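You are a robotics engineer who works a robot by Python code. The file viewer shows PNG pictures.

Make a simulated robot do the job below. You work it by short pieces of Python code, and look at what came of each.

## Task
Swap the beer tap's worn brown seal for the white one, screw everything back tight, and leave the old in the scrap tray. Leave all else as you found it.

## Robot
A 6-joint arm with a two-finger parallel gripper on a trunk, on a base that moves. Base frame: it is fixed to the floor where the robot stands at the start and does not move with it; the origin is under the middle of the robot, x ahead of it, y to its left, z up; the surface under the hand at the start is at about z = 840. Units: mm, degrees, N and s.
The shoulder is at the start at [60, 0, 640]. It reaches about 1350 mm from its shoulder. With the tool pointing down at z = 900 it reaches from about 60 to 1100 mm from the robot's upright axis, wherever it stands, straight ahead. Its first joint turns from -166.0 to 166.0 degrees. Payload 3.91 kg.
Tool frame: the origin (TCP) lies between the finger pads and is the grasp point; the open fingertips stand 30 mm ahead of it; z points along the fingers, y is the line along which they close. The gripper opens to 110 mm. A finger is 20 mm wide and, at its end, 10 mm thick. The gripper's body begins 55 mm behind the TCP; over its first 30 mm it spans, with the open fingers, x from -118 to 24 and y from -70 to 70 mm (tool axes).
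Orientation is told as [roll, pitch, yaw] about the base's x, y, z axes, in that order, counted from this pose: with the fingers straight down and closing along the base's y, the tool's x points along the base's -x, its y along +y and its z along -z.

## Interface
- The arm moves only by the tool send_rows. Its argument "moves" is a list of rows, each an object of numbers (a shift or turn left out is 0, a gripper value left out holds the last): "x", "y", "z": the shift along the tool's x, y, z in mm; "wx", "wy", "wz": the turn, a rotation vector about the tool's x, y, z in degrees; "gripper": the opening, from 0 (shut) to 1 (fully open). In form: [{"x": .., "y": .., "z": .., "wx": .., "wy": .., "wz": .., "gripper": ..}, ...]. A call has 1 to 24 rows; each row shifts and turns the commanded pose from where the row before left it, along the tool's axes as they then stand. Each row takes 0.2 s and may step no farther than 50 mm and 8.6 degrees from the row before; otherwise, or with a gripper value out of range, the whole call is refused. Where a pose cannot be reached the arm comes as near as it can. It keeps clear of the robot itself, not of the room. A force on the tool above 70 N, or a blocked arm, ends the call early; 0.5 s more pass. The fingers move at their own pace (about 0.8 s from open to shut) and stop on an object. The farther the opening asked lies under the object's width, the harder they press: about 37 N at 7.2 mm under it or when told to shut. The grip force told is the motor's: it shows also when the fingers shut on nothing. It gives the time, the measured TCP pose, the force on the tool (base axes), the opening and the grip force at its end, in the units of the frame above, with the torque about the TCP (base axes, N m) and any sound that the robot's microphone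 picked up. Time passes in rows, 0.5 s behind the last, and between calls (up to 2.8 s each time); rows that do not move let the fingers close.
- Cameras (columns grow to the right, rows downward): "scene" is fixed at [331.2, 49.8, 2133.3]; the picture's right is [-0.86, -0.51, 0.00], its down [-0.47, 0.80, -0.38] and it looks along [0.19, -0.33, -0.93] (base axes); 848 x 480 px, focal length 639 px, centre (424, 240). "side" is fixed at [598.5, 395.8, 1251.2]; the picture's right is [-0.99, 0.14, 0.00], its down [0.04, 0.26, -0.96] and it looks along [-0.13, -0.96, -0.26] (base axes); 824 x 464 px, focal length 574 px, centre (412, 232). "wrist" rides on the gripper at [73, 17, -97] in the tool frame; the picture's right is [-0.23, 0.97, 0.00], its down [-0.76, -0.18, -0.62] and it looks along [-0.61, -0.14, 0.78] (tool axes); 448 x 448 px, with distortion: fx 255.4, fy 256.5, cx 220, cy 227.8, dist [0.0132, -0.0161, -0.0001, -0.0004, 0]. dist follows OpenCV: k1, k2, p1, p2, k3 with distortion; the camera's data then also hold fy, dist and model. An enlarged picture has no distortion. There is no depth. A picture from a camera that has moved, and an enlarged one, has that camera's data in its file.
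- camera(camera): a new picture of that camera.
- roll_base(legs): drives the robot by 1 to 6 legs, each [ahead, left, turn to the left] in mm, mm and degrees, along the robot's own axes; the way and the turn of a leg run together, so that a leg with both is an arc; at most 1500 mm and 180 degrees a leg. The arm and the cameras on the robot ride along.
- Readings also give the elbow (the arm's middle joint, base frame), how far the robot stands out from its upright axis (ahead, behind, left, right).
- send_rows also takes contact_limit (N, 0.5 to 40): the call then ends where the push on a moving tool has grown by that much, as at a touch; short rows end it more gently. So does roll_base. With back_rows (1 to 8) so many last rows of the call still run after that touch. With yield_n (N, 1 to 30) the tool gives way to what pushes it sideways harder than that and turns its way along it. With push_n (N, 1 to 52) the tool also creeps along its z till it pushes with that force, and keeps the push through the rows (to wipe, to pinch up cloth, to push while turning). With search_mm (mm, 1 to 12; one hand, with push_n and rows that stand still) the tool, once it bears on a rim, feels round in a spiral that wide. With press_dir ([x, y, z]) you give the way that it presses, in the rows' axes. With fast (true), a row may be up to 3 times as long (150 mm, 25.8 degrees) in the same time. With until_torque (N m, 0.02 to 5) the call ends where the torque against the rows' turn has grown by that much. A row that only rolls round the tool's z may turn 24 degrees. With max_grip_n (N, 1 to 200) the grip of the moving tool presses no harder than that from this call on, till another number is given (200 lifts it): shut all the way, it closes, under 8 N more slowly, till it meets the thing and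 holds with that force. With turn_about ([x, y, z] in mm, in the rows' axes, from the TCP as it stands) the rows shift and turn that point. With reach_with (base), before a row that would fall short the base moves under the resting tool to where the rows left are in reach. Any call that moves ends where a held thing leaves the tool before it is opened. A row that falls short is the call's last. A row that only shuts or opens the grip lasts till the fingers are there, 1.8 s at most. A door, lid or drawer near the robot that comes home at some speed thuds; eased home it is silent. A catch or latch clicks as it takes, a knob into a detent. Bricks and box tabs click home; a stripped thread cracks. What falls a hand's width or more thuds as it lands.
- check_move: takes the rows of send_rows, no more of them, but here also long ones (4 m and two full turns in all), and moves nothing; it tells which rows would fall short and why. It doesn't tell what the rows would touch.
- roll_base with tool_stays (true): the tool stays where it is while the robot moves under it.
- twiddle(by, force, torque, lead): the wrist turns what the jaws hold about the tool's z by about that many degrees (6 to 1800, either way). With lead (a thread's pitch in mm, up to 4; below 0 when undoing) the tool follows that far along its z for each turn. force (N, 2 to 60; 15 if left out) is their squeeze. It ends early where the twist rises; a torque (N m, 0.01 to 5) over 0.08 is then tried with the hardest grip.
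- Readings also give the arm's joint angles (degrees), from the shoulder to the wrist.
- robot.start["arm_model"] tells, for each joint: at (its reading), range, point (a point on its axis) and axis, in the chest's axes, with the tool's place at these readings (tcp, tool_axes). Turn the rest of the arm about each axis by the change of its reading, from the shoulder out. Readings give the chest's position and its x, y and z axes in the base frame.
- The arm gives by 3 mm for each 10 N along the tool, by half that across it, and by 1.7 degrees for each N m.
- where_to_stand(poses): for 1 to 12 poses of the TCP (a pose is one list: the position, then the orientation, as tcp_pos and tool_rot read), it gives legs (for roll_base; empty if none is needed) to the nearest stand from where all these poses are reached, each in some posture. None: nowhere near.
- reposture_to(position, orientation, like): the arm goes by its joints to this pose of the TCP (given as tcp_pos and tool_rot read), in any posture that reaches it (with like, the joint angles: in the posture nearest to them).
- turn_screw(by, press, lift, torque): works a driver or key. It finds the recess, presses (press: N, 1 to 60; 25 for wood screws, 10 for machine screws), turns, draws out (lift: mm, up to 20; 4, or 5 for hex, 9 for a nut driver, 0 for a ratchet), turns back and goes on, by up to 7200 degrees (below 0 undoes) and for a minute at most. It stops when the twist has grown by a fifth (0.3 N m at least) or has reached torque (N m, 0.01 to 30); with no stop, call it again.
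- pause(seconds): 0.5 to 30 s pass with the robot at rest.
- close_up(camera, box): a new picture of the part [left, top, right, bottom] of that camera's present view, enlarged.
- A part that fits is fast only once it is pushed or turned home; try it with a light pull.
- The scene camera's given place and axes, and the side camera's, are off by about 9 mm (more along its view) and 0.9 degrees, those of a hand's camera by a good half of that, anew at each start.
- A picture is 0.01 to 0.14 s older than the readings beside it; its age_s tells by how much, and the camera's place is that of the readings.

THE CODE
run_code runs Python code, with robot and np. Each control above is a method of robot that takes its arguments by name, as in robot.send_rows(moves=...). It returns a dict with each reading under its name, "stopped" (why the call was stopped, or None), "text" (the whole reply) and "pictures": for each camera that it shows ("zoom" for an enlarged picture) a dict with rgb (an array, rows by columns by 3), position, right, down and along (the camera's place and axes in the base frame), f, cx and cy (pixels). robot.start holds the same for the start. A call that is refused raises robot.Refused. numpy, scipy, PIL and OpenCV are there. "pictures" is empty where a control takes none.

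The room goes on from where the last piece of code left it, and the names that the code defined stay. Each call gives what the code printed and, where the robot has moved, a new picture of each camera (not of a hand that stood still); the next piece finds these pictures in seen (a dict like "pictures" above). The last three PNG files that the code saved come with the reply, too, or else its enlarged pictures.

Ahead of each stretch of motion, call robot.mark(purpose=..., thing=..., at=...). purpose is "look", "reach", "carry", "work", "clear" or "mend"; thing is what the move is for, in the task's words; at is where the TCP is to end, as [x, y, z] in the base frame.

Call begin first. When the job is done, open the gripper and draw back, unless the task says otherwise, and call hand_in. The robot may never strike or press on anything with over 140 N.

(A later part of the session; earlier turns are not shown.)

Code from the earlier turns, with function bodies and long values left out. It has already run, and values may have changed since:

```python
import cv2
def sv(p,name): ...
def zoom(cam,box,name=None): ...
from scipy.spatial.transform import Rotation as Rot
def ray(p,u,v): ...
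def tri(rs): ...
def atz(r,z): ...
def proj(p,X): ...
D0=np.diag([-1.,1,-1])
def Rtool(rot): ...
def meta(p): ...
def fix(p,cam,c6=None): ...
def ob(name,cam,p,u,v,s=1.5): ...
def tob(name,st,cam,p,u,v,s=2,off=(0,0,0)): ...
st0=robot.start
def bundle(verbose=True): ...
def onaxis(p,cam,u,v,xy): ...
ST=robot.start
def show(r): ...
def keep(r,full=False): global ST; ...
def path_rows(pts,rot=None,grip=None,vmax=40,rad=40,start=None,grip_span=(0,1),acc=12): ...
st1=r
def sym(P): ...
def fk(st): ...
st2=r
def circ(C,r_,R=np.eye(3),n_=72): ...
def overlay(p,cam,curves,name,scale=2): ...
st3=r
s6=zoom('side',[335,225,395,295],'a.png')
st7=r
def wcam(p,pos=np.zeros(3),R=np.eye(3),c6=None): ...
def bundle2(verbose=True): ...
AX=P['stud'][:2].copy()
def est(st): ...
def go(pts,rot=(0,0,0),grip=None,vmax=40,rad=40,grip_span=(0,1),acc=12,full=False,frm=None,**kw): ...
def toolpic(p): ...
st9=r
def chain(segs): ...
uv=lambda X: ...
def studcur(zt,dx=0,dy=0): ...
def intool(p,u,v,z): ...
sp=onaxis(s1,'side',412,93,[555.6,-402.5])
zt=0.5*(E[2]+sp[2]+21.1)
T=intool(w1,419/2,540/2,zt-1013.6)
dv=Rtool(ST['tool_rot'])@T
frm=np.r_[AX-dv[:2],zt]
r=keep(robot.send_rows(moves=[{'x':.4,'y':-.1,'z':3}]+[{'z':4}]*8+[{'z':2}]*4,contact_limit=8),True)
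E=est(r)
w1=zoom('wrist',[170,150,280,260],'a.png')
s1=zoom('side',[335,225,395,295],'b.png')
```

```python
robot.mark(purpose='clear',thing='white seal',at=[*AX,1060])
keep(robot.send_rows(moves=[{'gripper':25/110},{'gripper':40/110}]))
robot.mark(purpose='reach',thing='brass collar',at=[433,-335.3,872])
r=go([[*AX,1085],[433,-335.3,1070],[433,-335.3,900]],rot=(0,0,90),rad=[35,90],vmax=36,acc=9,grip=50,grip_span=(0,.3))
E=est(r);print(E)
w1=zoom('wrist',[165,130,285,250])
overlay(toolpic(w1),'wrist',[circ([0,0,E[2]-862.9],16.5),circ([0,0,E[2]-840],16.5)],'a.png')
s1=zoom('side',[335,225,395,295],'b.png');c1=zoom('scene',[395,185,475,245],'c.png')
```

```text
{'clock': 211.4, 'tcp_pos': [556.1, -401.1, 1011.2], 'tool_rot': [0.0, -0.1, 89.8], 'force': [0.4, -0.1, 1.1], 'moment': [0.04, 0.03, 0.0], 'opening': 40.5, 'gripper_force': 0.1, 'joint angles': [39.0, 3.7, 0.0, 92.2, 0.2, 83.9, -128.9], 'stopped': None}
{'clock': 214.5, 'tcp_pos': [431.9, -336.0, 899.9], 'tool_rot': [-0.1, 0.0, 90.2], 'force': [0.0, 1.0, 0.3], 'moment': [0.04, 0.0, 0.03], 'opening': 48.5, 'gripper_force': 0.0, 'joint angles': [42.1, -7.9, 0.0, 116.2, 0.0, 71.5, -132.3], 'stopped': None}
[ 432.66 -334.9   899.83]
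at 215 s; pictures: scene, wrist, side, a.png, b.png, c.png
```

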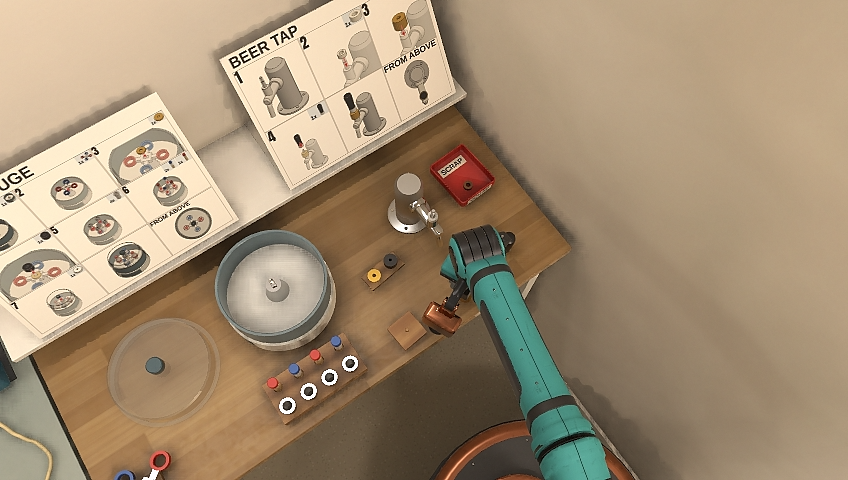

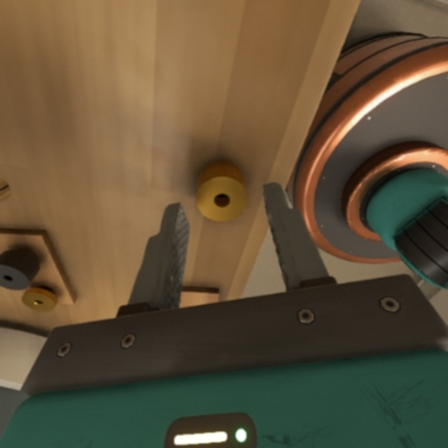

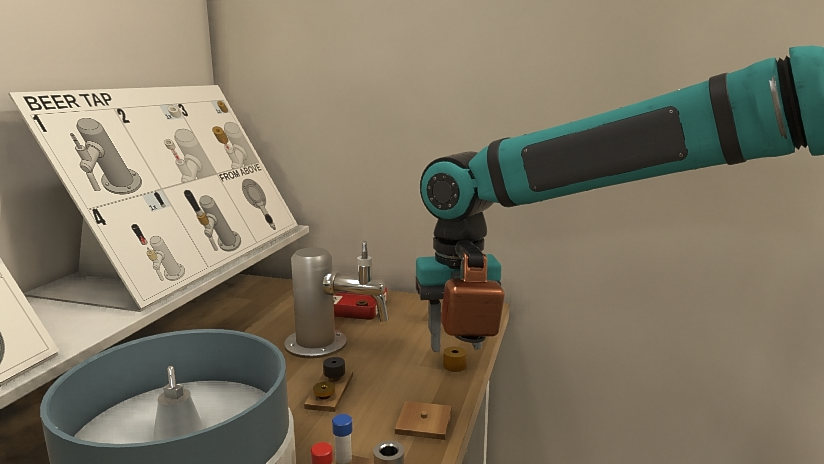

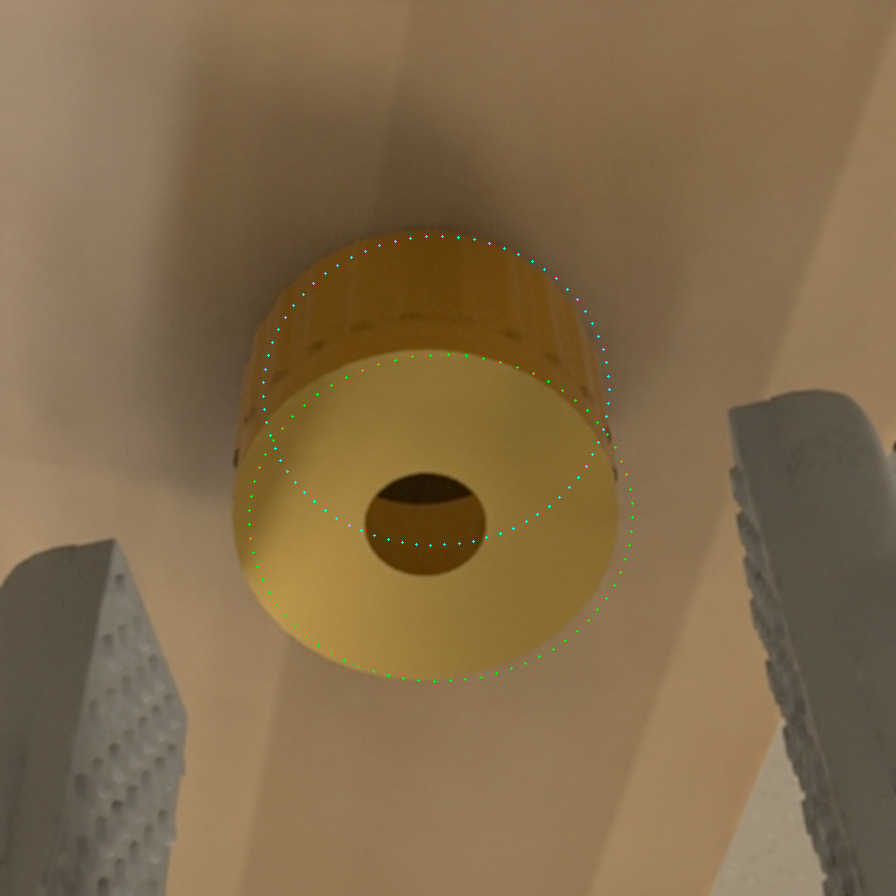

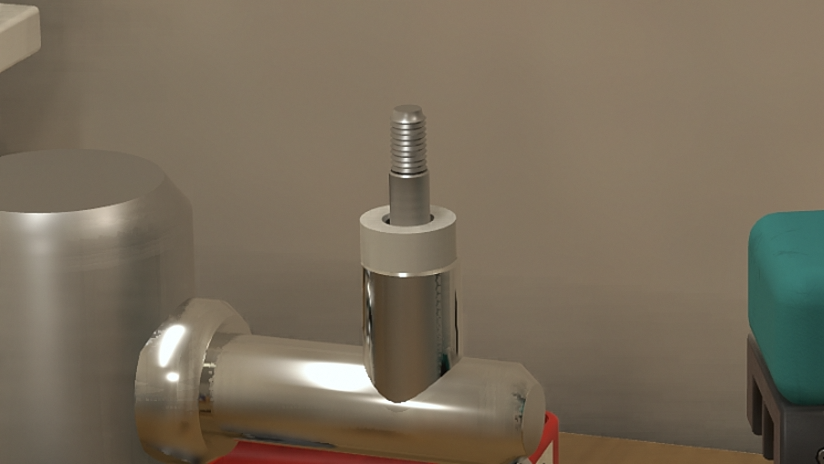

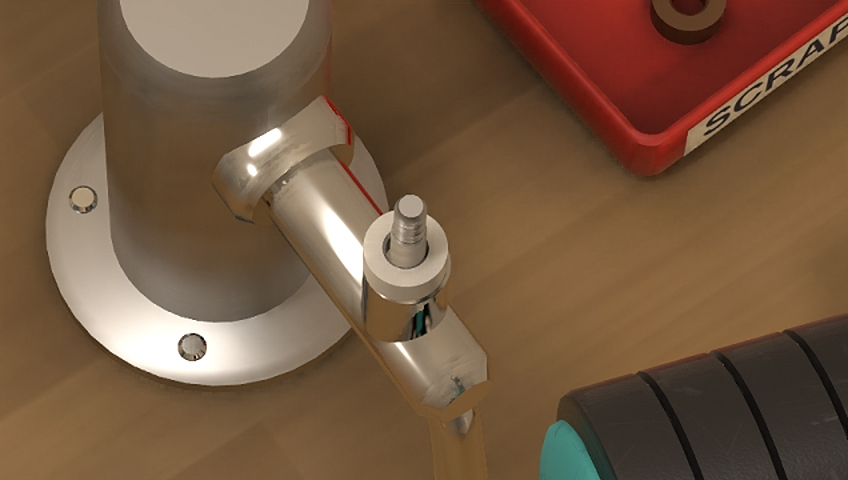

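```python
T=intool(w1,425.5/2,525/2,E[2]-862.9);print(T)
tg=E+Rtool(ST['tool_rot'])@T;print(tg)
r=go([[*tg[:2],886],[*tg[:2],872.3]],rot=(0,0,90),frm=E,vmax=10,acc=5,rad=8,grip=42)
r=keep(robot.send_rows(moves=[{'gripper':0},{}],max_grip_n=35))
E14=E=est(r);print(E)
w1=zoom('wrist',[165,150,285,270]);wc_ref3=w1
overlay(toolpic(w1),'wrist',[circ([0,0,E[2]-862.9],16.5),circ([0,0,E[2]-840],16.5)],'a.png')
```

```text
[ 0.52 -1.17 36.93]
[ 433.9  -335.41  862.9 ]
{'clock': 215.7, 'tcp_pos': [434.1, -336.1, 872.4], 'tool_rot': [0.0, -0.1, 90.2], 'force': [-0.7, -0.6, 1.1], 'moment': [0.0, 0.0, -0.01], 'opening': 43.3, 'gripper_force': 0.0, 'joint angles': [42.0, -6.9, 0.0, 118.1, 0.0, 68.7, -132.2], 'stopped': None}
{'clock': 216.5, 'tcp_pos': [434.1, -336.3, 872.2], 'tool_rot': [0.2, -0.1, 90.2], 'force': [-1.0, -1.2, 0.9], 'moment': [-0.08, -0.01, 0.0], 'opening': 31.5, 'gripper_force': 37.5, 'joint angles': [42.0, -6.9, 0.0, 118.1, -0.1, 68.8, -132.2], 'stopped': None}
[ 434.86 -335.9   872.11]
at 217 s; pictures: scene, wrist, side, a.png
```

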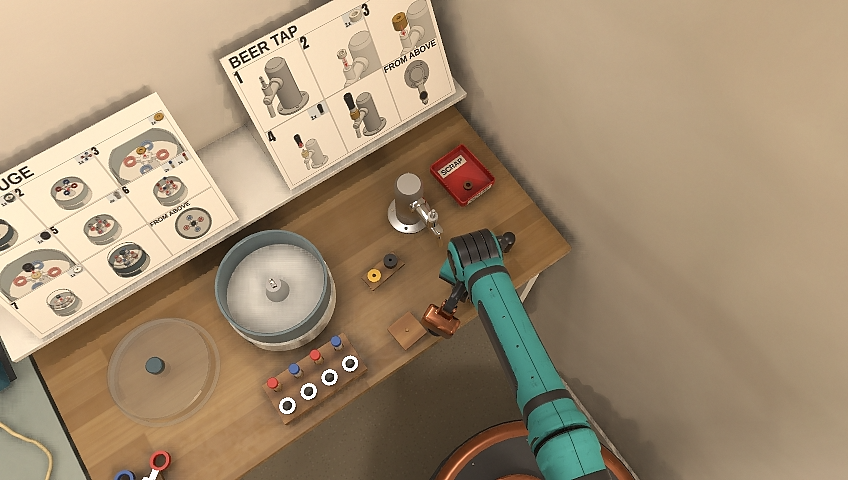

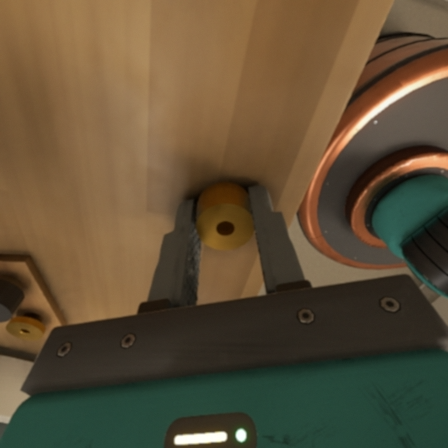

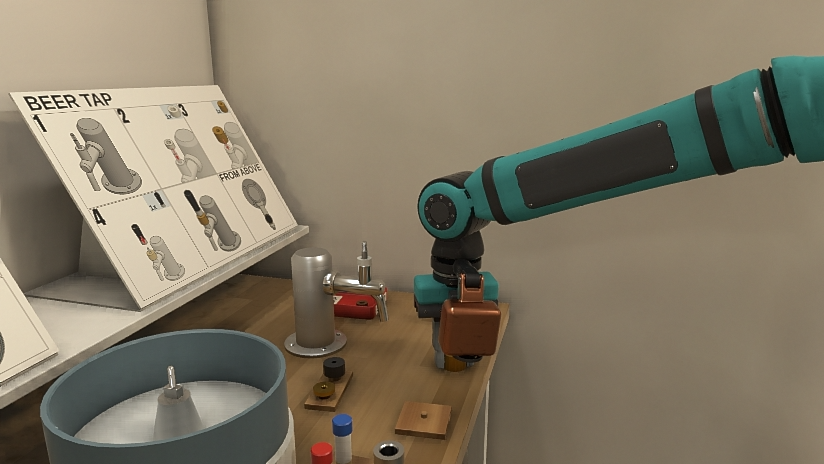

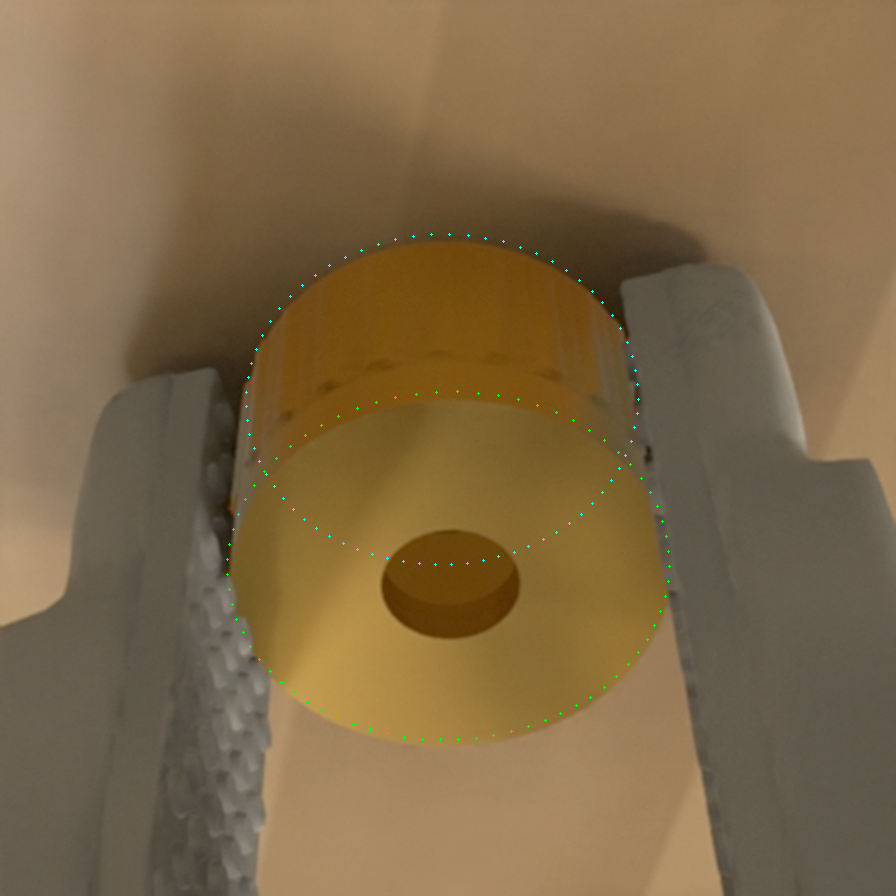

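```python
TC=intool(w1,451/2,585/2,E[2]-862.9);print(TC)
robot.mark(purpose='carry',thing='brass collar',at=[*AX,1008])
r=go([[434.5,-336,1080],[*AX,1100],[*AX,1056]],rot=(0,0,100),rad=[110,30],vmax=36,acc=9)
E=est(r);print(E)
w1=zoom('wrist',[165,130,285,250])
overlay(toolpic(w1),'wrist',[circ([0,0,E[2]-988.5],10.5),circ([0,0,E[2]-978.3],11),circ(TC,16.5)],'a.png')
s1=zoom('side',[335,210,395,280],'b.png')
```

```text
[-0.78  0.1   9.21]
{'clock': 219.6, 'tcp_pos': [555.5, -402.6, 1056.9], 'tool_rot': [0.2, 0.1, 99.5], 'force': [-0.3, 0.8, -1.0], 'moment': [0.01, 0.0, 0.02], 'opening': 31.5, 'gripper_force': 37.1, 'joint angles': [39.1, 3.9, 0.0, 87.2, -0.2, 88.9, -138.6], 'stopped': None}
[ 554.76 -402.02 1056.16]
at 220 s; pictures: scene, wrist, side, a.png, b.png
```

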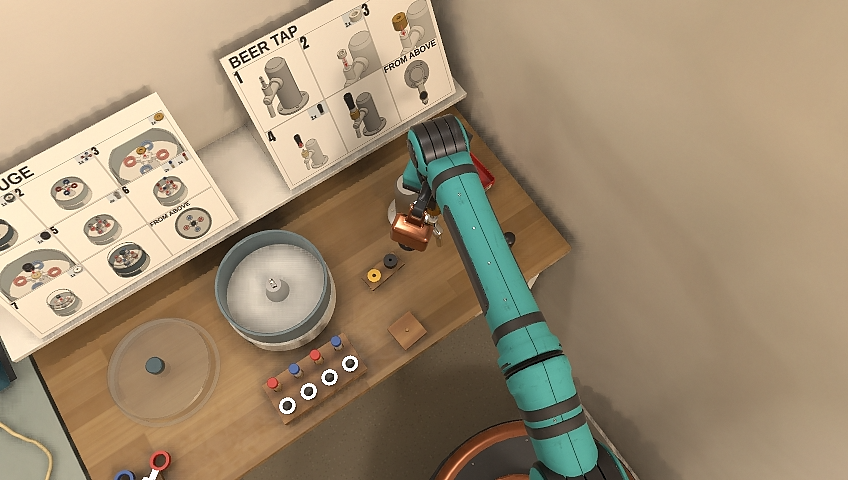

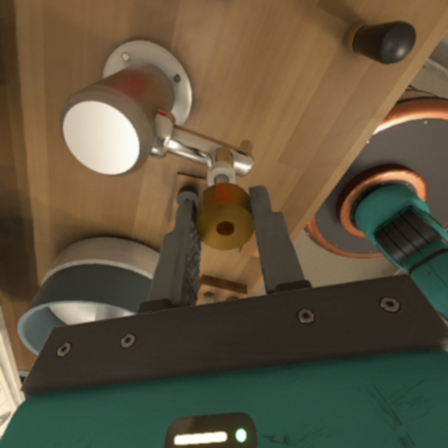

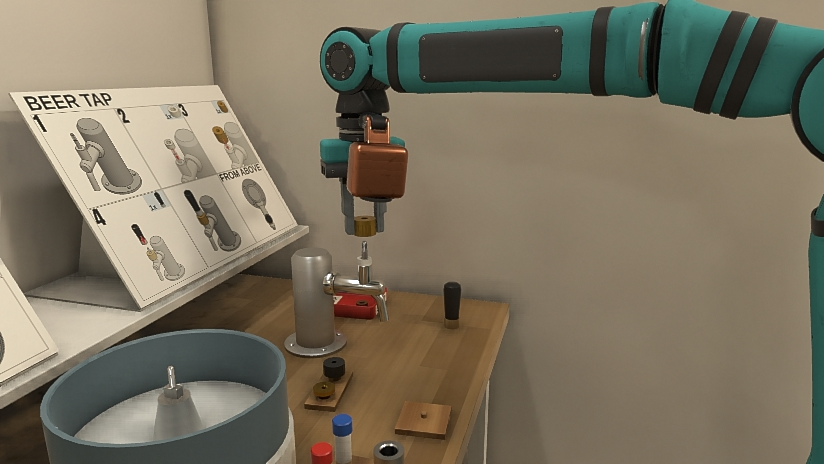

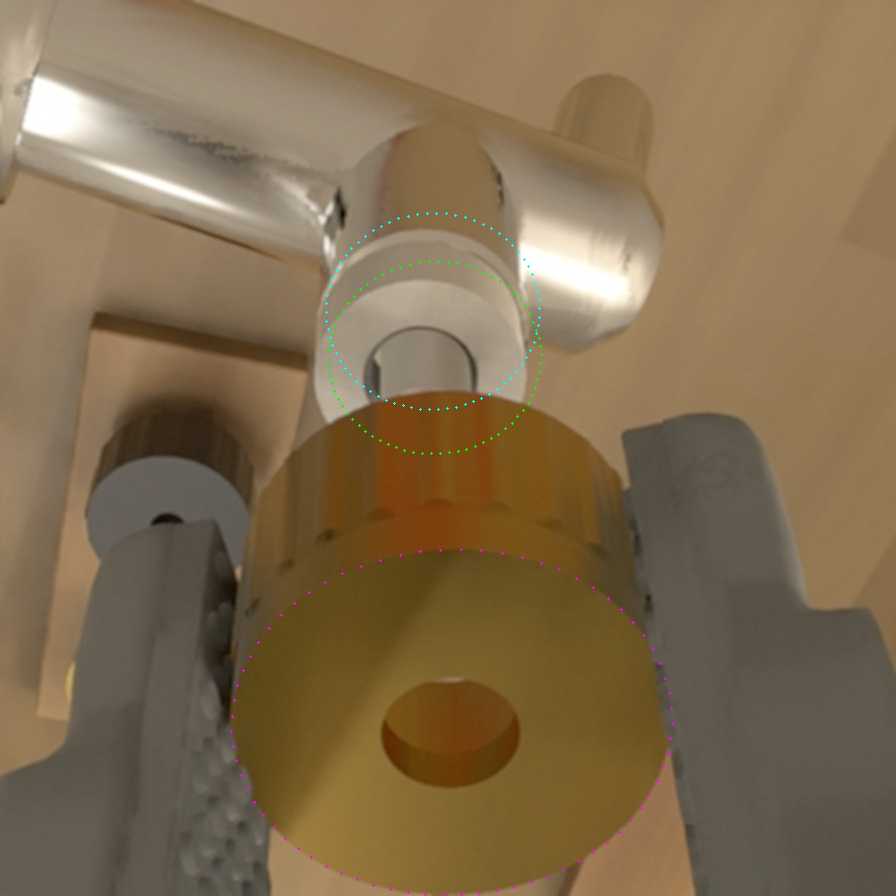

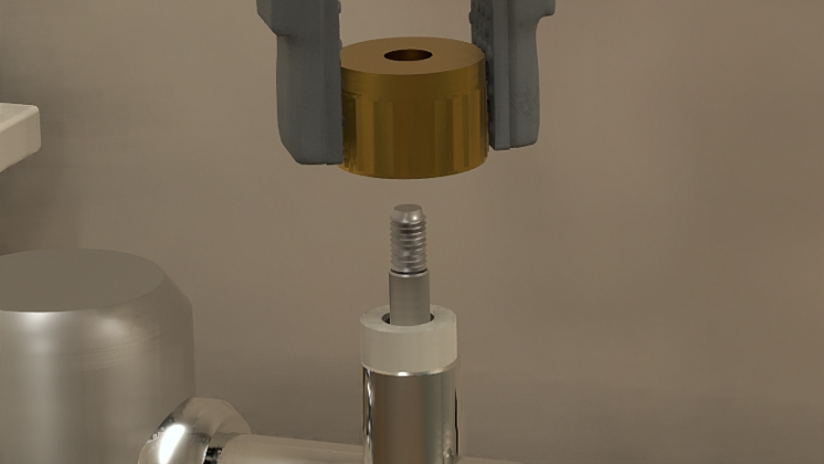

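```python
sp=onaxis(s1,'side',408,55,[555.6,-401.7]);print('collar top by side',sp)
zt=0.5*(E[2]+sp[2]+9.2)
pc=proj(fix(wcam(w1),'wrist'),[0,0,E[2]-978.3])
T=intool(w1,pc[0]-8.5/2,pc[1]+17.5/2,zt-978.3);print(zt,T)
dv=Rtool(ST['tool_rot'])@np.r_[(T-TC)[:2],0];print(dv)
tg=E[:2]+np.array([0.5*(dv[0]+AX[0]-sp[0]),dv[1]*0.7]);print(tg)
r=go([[*tg,1046],[*tg,1033]],rot=(0,0,99.5),frm=np.r_[E[:2],zt],vmax=8,acc=4,rad=6)
E=est(r);print(E)
w1=zoom('wrist',[165,140,285,260])
overlay(toolpic(w1),'wrist',[circ([*TC[:2],E[2]-988.5],10.5),circ([*TC[:2],E[2]-978.3],11),circ(TC,16.5)],'a.png')
s1=zoom('side',[335,215,395,285],'b.png')
```

```text
collar top by side [ 554.81 -401.66 1047.46]
1056.4125725179324 [-1.84 -1.33 78.11]
[ 1.23  1.28 -0.01]
[ 555.78 -401.12]
{'clock': 221.0, 'tcp_pos': [555.4, -400.8, 1033.7], 'tool_rot': [-0.5, 0.3, 100.1], 'force': [-1.0, 0.1, -1.3], 'moment': [0.01, -0.02, -0.03], 'opening': 31.5, 'gripper_force': 36.9, 'joint angles': [39.1, 3.4, 0.0, 90.2, 0.1, 85.7, -139.1], 'stopped': None}
[ 554.5  -399.89 1033.25]
at 221 s; pictures: scene, wrist, side, a.png, b.png
```

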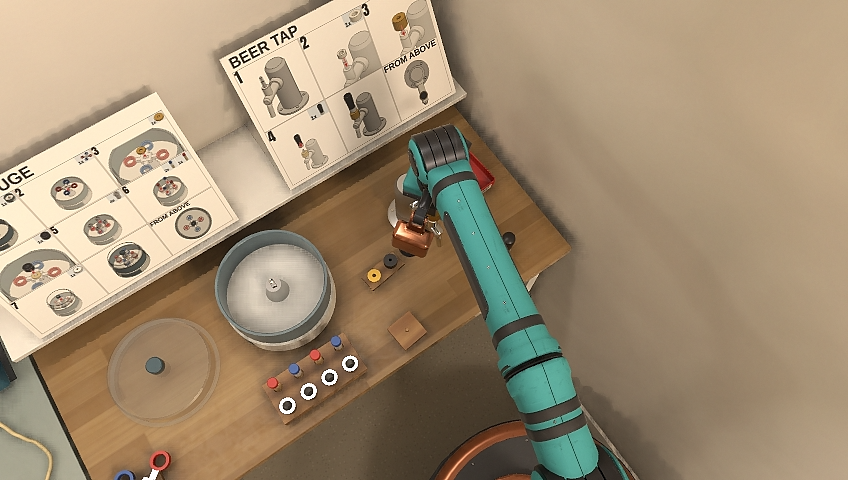

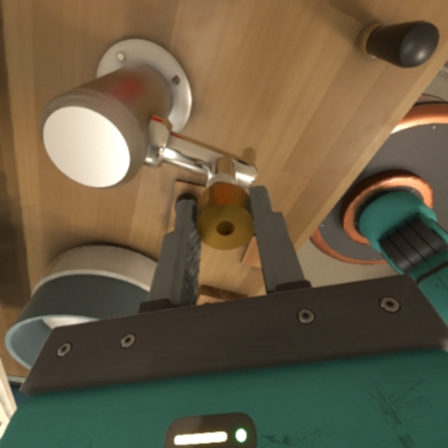

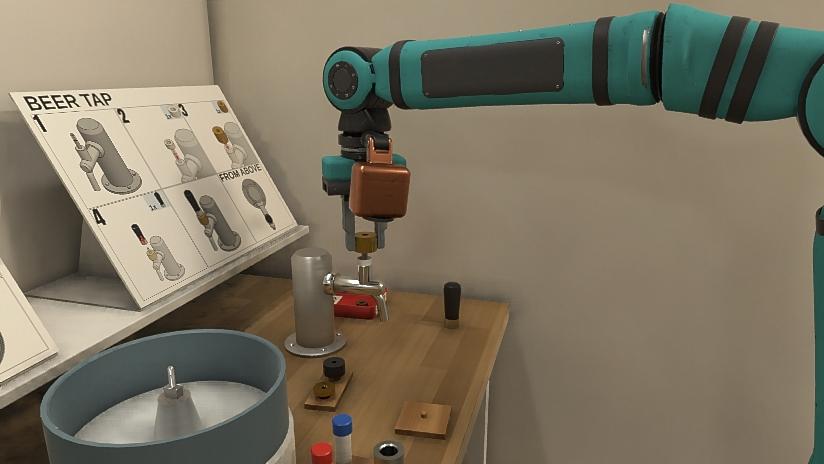

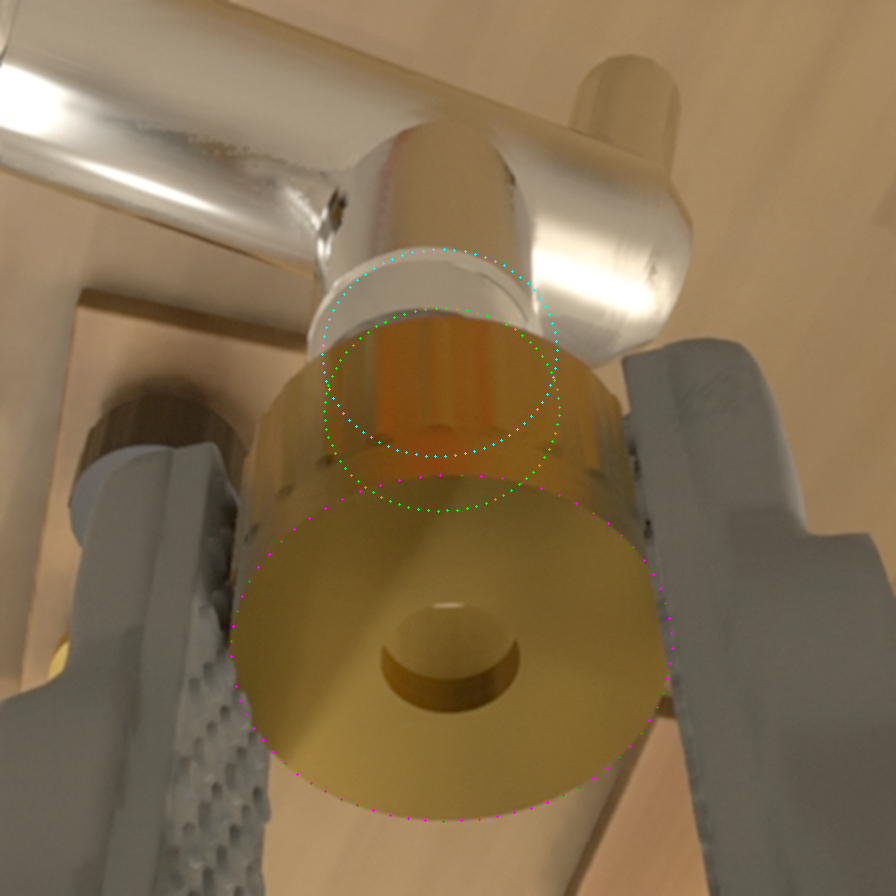

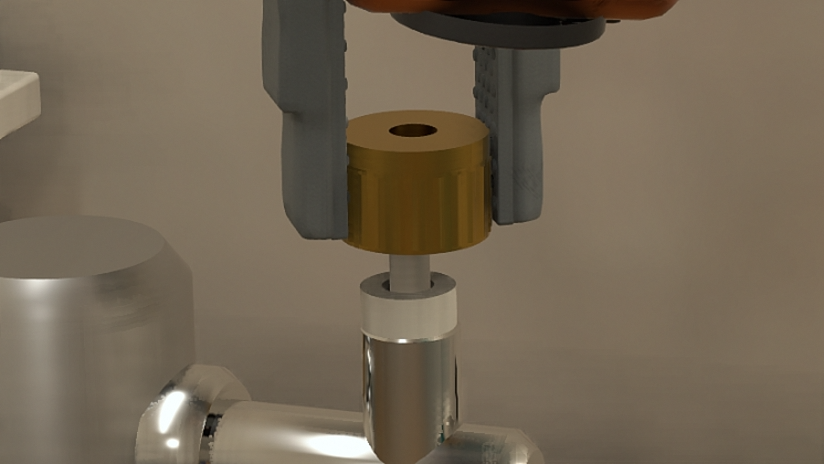

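```python
def fkR(st):
    M=robot.start['arm_model'];T=np.eye(3)
    for a0,a1,ax in zip(M['at'],st['joint angles'],M['axis']):
        if np.linalg.norm(ax)<.5: continue
        T=T@Rot.from_rotvec(np.radians(a1-a0)*np.array(ax)/np.linalg.norm(ax)).as_matrix()
    R=np.array(st['chest axes']).T@T@np.array(M['tool_axes']).T
    return Rot.from_matrix(R@D0).as_euler('xyz',degrees=True)
for s_ in (st0,st1,st2,st3,st7,st9,ST): print(fkR(s_),s_['tool_rot'])
robot.mark(purpose='work',thing='brass collar',at=[*AX,1007])
dw=np.degrees(Rot.from_matrix(Rtool([-.3,.2,100]).T@Rtool([0,0,100])).as_rotvec())
r=keep(robot.send_rows(moves=[{'y':-1.1,'z':2,'wx':dw[0],'wy':dw[1]}]+[{'z':3}]*6+[{'z':1.5}]*7,contact_limit=4),True)
E=est(r);print(E)
w1=zoom('wrist',[165,150,285,270],'a.png')
s1=zoom('side',[335,225,395,295],'b.png')
```

```text
[-0.02 -0.14  0.02] [0.0, -0.1, 0.0]
[ 0.16 -0.08 -0.08] [0.1, -0.1, -0.1]
[ 0.02 -0.1  -0.1 ] [0.1, -0.1, -0.1]
[ -0.32   0.   110.39] [-0.2, -0.1, 110.3]
[  0.17  -0.33 -69.89] [0.1, -0.2, -69.9]
[  0.4   -0.62 110.1 ] [0.6, -0.7, 110.0]
[-0.49  0.45 99.99] [-0.5, 0.3, 100.1]
clock: 223.8
tcp_pos: [556.5, -399.6, 1010.1]
tool_rot: [0.0, -0.1, 100.0]
force: [-2.7, -1.0, -1.8]
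moment: [-0.01, 0.05, -0.01]
opening: 31.4
gripper_force: 36.3
joint angles: [39.0, 3.8, 0.0, 92.1, 0.2, 84.0, -139.0]
elbow: [129.5, -54.3, 1228.5]
joints allow a turn about the tool's z of: [310.0, -30.0]
robot x, y, heading: [1.5, -0.5, 0.0]
stands out: [617.0, 305.0, 305.0, 503.0]
chest position: [61.2, -1.4, 638.2]
chest axes: [[1.0, 0.0, -0.0027], [0.0, 1.0, 0.0016], [0.0027, -0.0016, 1.0]]
stopped in row 12: the force on the tool changed by as much as was asked; the commanded pose now lies on the row's line, as far along as the tool got
[ 556.66 -399.6  1010.09]
at 224 s; pictures: scene, wrist, side, a.png, b.png
```

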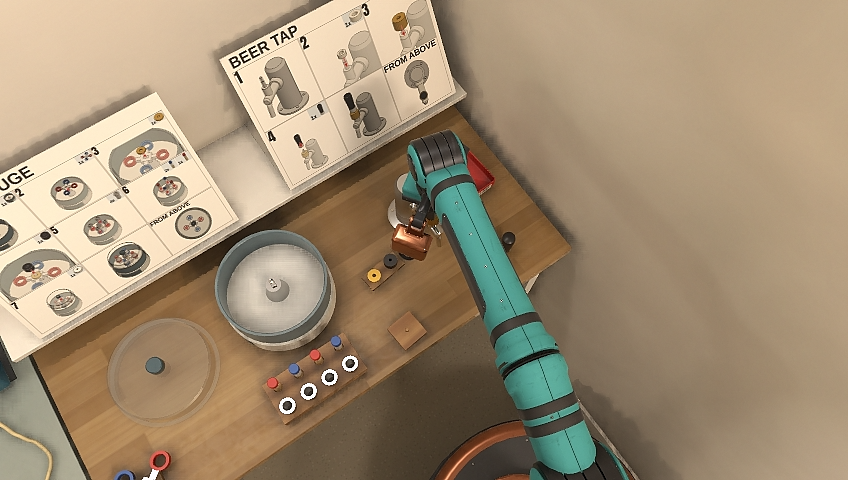

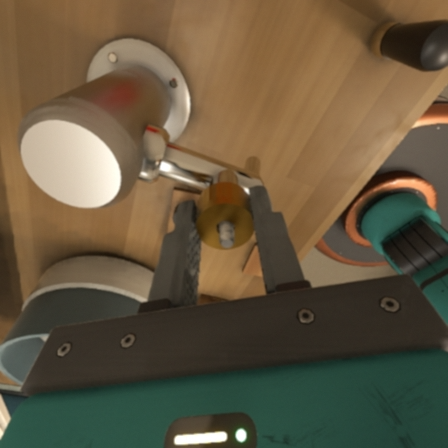

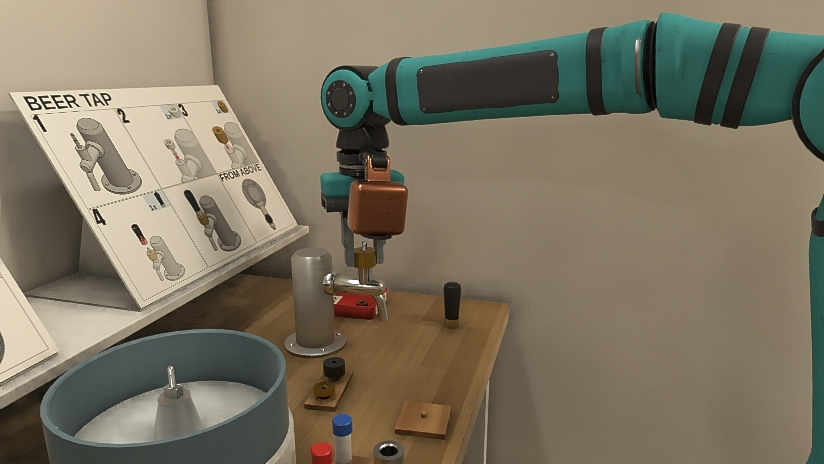

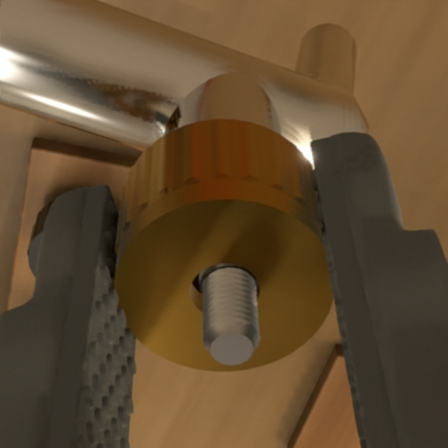

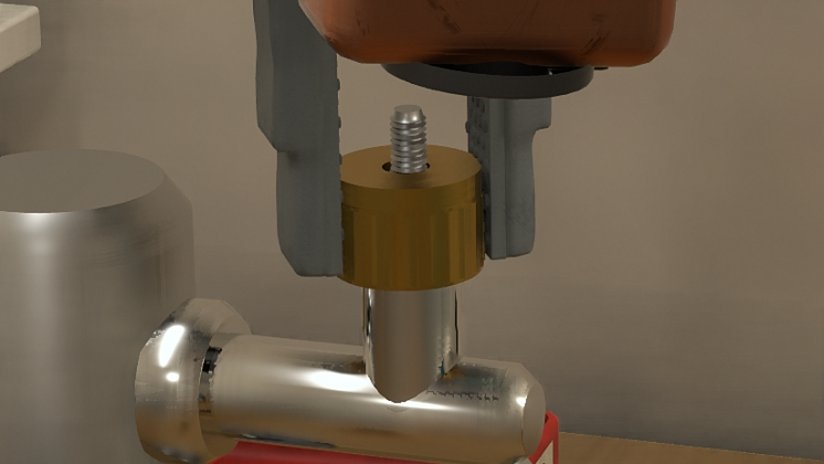

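```python
r=keep(robot.send_rows(moves=[{'x':.4,'y':.7,'z':.3}]+[{'z':.8}]*5,contact_limit=5),True)
E=est(r);print(E)
w1=zoom('wrist',[165,150,285,270],'a.png')
s1=zoom('side',[335,225,395,295],'b.png')
```

```text
clock: 225.6
tcp_pos: [556.3, -400.6, 1007.9]
tool_rot: [-0.1, -0.1, 100.0]
force: [2.6, 3.6, -1.8]
moment: [-0.02, -0.02, 0.03]
opening: 31.4
gripper_force: 36.8
joint angles: [39.2, 3.8, 0.0, 92.4, 0.3, 83.7, -139.2]
elbow: [123.1, -53.0, 1229.5]
joints allow a turn about the tool's z of: [310.0, -30.0]
robot x, y, heading: [1.5, -0.5, 0.0]
stands out: [616.0, 305.0, 305.0, 503.0]
chest position: [61.5, -1.2, 638.2]
chest axes: [[1.0, 0.0001, -0.0031], [-0.0001, 1.0, 0.0013], [0.0031, -0.0013, 1.0]]
stopped in row 6: the force on the tool changed by as much as was asked; the commanded pose now lies on the row's line, as far along as the tool got
[ 555.88 -400.84 1007.28]
at 226 s; pictures: scene, wrist, side, a.png, b.png
```

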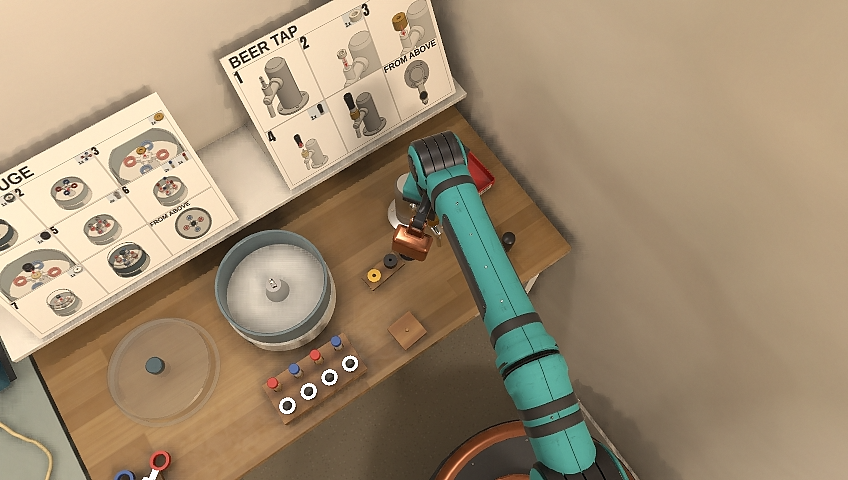

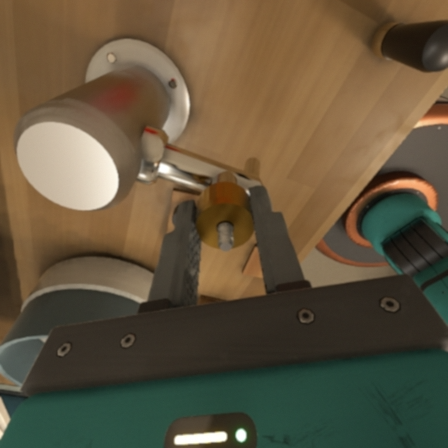

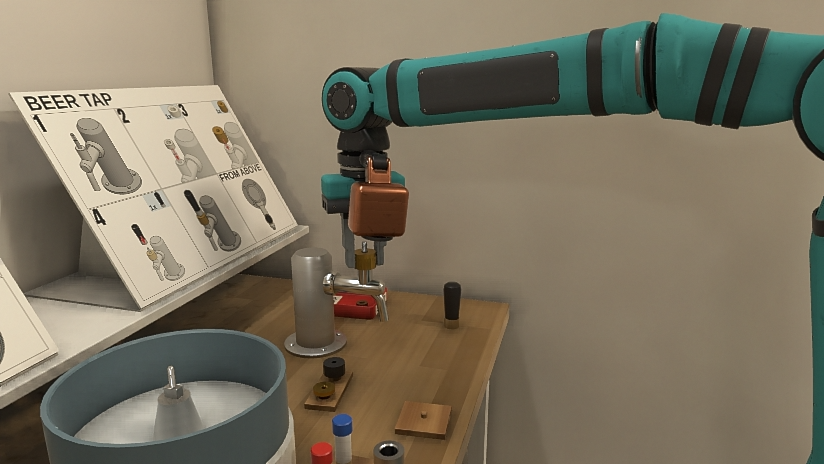

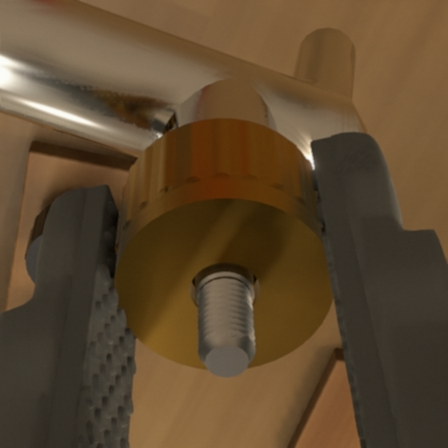

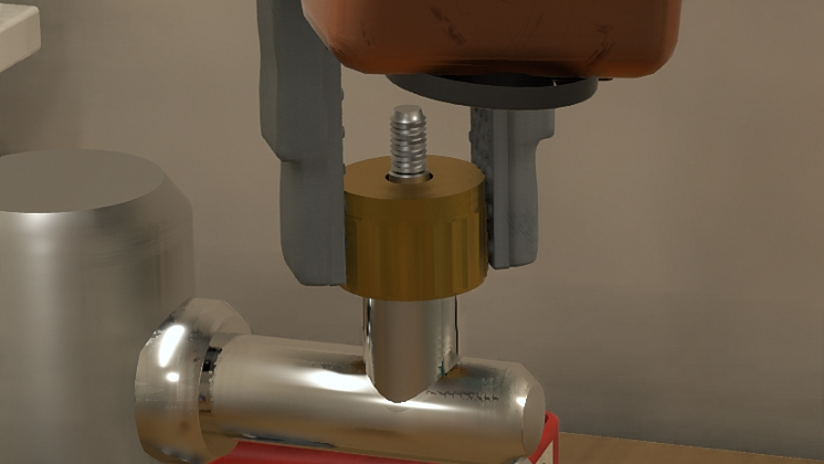

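```python
robot.mark(purpose='work',thing='brass collar',at=[*AX,1002.6])
r=keep(robot.twiddle(by=1440,force=20,torque=0.8,lead=1.5),True)
E=est(r);print(E)
w1=zoom('wrist',[165,150,285,270],'a.png')
s1=zoom('side',[335,225,395,295],'b.png')
```

```text
clock: 274.3
tcp_pos: [555.1, -400.1, 1002.4]
tool_rot: [-0.3, 0.2, -99.7]
force: [-0.3, 0.1, 0.2]
mean force: [-0.79, 0.28, 0.42]
moment: [-0.01, 0.01, 0.0]
opening: 48.5
gripper_force: 0.1
joint angles: [39.0, 3.8, 0.0, 92.9, 0.1, 83.4, 60.7]
elbow: [126.4, -56.6, 1229.1]
robot x, y, heading: [1.5, -0.5, 0.0]
stands out: [618.0, 305.0, 305.0, 528.0]
chest position: [61.3, -1.4, 638.2]
chest axes: [[1.0, 0.0, -0.0028], [0.0, 1.0, 0.0015], [0.0028, -0.0015, 1.0]]
fingers rolled: 1093.0
strokes: 8
stopped: the twist at the wrist rose to the torque asked for
[ 555.79 -399.9  1002.73]
at 274 s; pictures: scene, wrist, side, a.png, b.png
```

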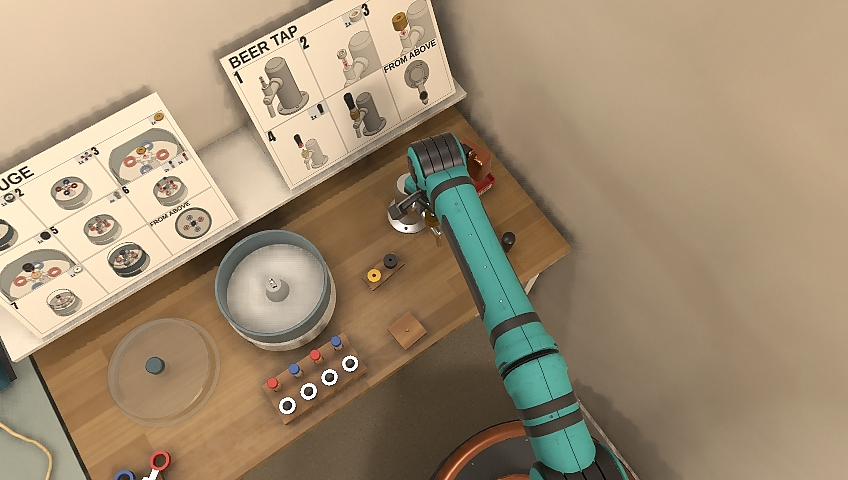

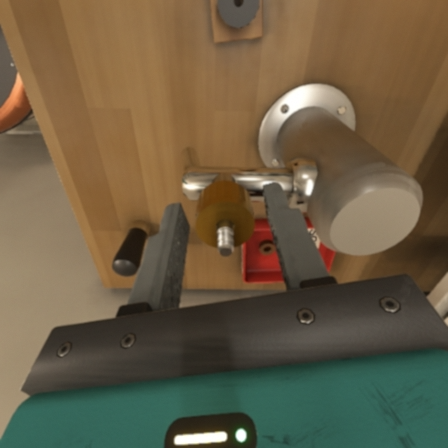

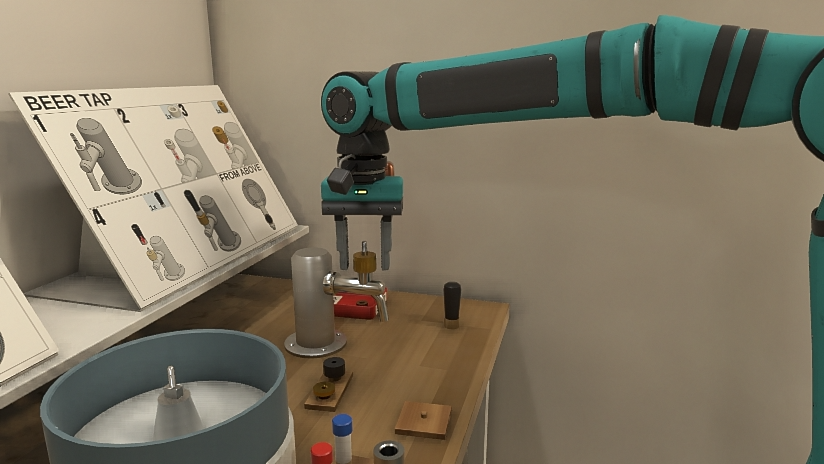

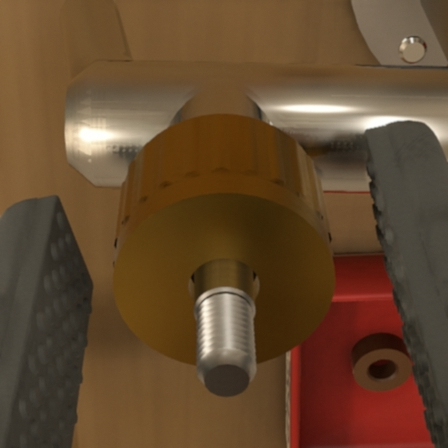

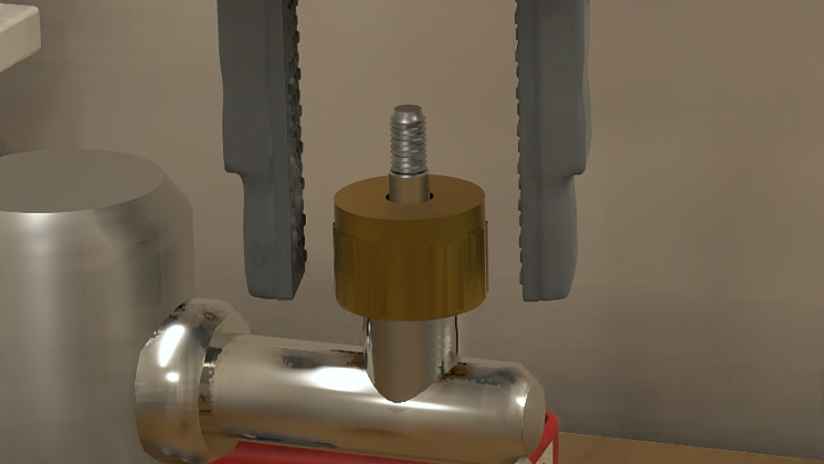

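```python
def shift(p,q,box):
    l_,t_,r_,b_=box
    A=cv2.cvtColor(p['rgb'],cv2.COLOR_RGB2LAB)[t_:b_,l_:r_,2].astype(np.float32);B=cv2.cvtColor(q['rgb'],cv2.COLOR_RGB2LAB)[t_:b_,l_:r_,2].astype(np.float32)
    return cv2.findTransformECC(A,B,np.eye(2,3,dtype=np.float32),cv2.MOTION_TRANSLATION)[1][:,2]
print('collar shift px (4.5 px/mm)',shift(s6,s1,(315,165,470,335)))
robot.mark(purpose='clear',thing='brass collar',at=[*AX,1055])
robot.mark(purpose='reach',thing='tap handle',at=[410.2,-469,900])
r=go([[*AX,1085],[410.2,-469,1075],[410.2,-469,952]],rot=(0,0,-10),rad=[35,80],vmax=36,acc=9)
E=est(r);print(E)
w1=zoom('wrist',[165,120,285,240])
def hcur(zb,dx=0,dy=0): return [circ([dx,dy,zb],12),circ([dx,dy,zb-15.8],12),circ([dx,dy,zb-66],14.7)]
overlay(toolpic(w1),'wrist',hcur(E[2]-840),'a.png')
s1=zoom('side',[410,250,490,340],'b.png')
```

```text
collar shift px (4.5 px/mm) [-0.2   0.37]
{'clock': 277.9, 'tcp_pos': [410.2, -469.6, 951.8], 'tool_rot': [-0.2, 0.0, -10.3], 'force': [-0.8, 0.1, 0.6], 'moment': [0.01, -0.03, -0.02], 'opening': 48.5, 'gripper_force': 0.0, 'joint angles': [53.3, -0.8, 0.0, 103.4, -0.1, 77.1, -43.0], 'stopped': None}
[ 410.48 -468.75  951.84]
at 278 s; pictures: scene, wrist, side, a.png, b.png
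```

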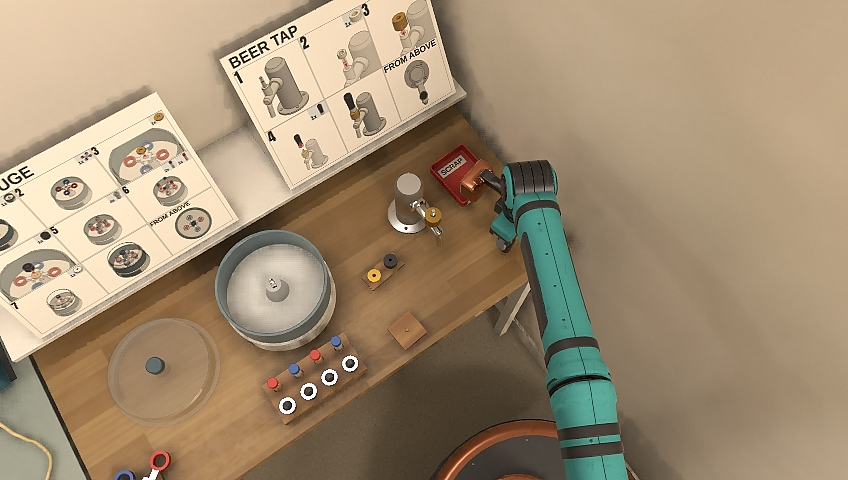

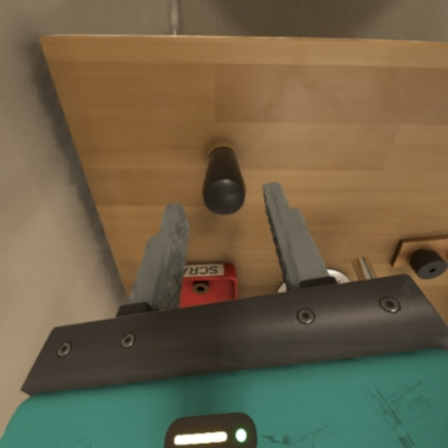

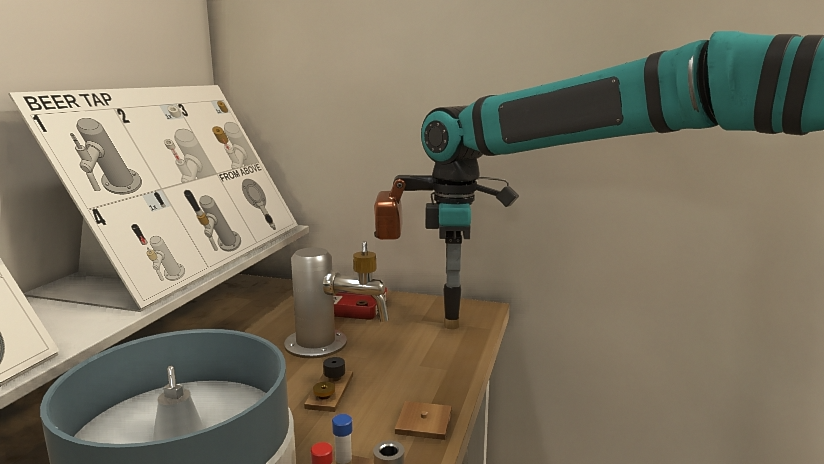

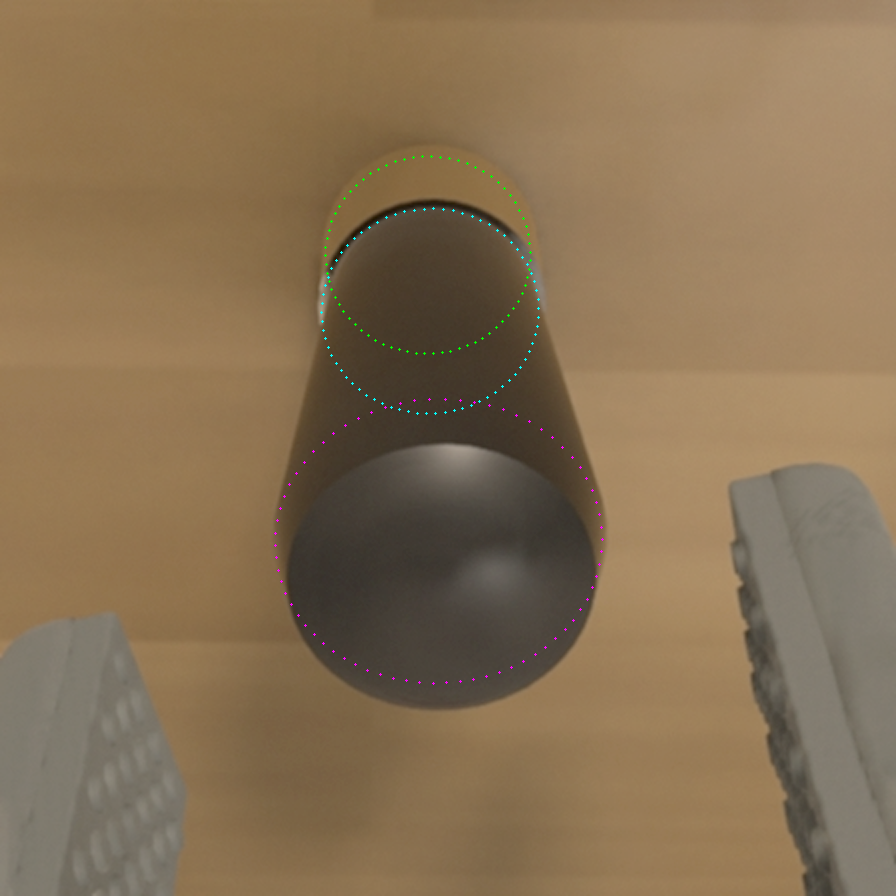

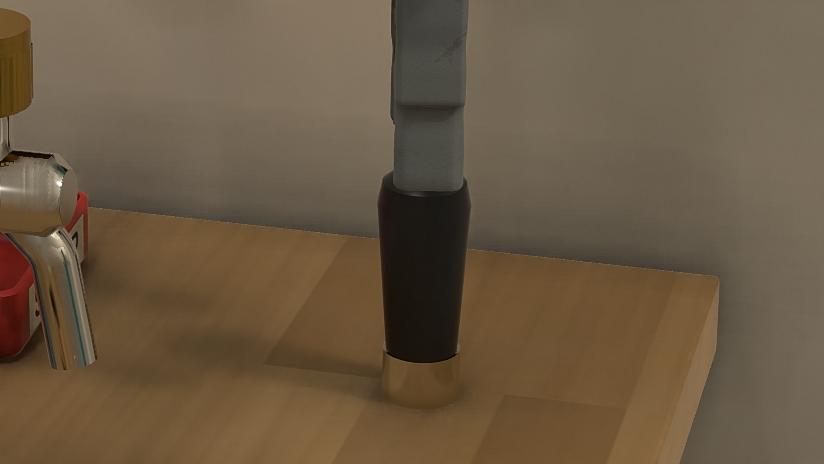

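```python
tg=E[:2]+[-.2,.1]
r=go([[*tg,925],[*tg,900.3]],rot=(-.1,0,-10.3),frm=E,vmax=16,acc=6,rad=8,grip=39)
r=keep(robot.send_rows(moves=[{'gripper':0},{}],max_grip_n=35))
E15=E=est(r);print(E,fkR(r))
w1=zoom('wrist',[150,130,300,280]);wh_ref3=w1
overlay(toolpic(w1),'wrist',hcur(E[2]-840),'a.png')
s1=zoom('side',[410,250,490,340],'b.png')
```

```text
{'clock': 279.3, 'tcp_pos': [408.8, -469.4, 900.0], 'tool_rot': [0.3, -0.3, -10.2], 'force': [0.5, -0.2, 0.3], 'moment': [0.0, -0.03, 0.01], 'opening': 39.6, 'gripper_force': 0.1, 'joint angles': [53.4, 0.0, 0.0, 107.9, 0.4, 71.9, -43.3], 'stopped': None}
{'clock': 280.1, 'tcp_pos': [409.0, -469.3, 900.0], 'tool_rot': [0.3, -0.2, -10.4], 'force': [-0.1, -0.2, 0.5], 'moment': [0.04, 0.04, 0.0], 'opening': 28.5, 'gripper_force': 37.3, 'joint angles': [53.4, 0.1, 0.0, 107.9, 0.4, 72.0, -43.2], 'stopped': None}
[ 409.87 -467.79  900.2 ] [  0.29  -0.26 -10.32]
at 280 s; pictures: scene, wrist, side, a.png, b.png
```

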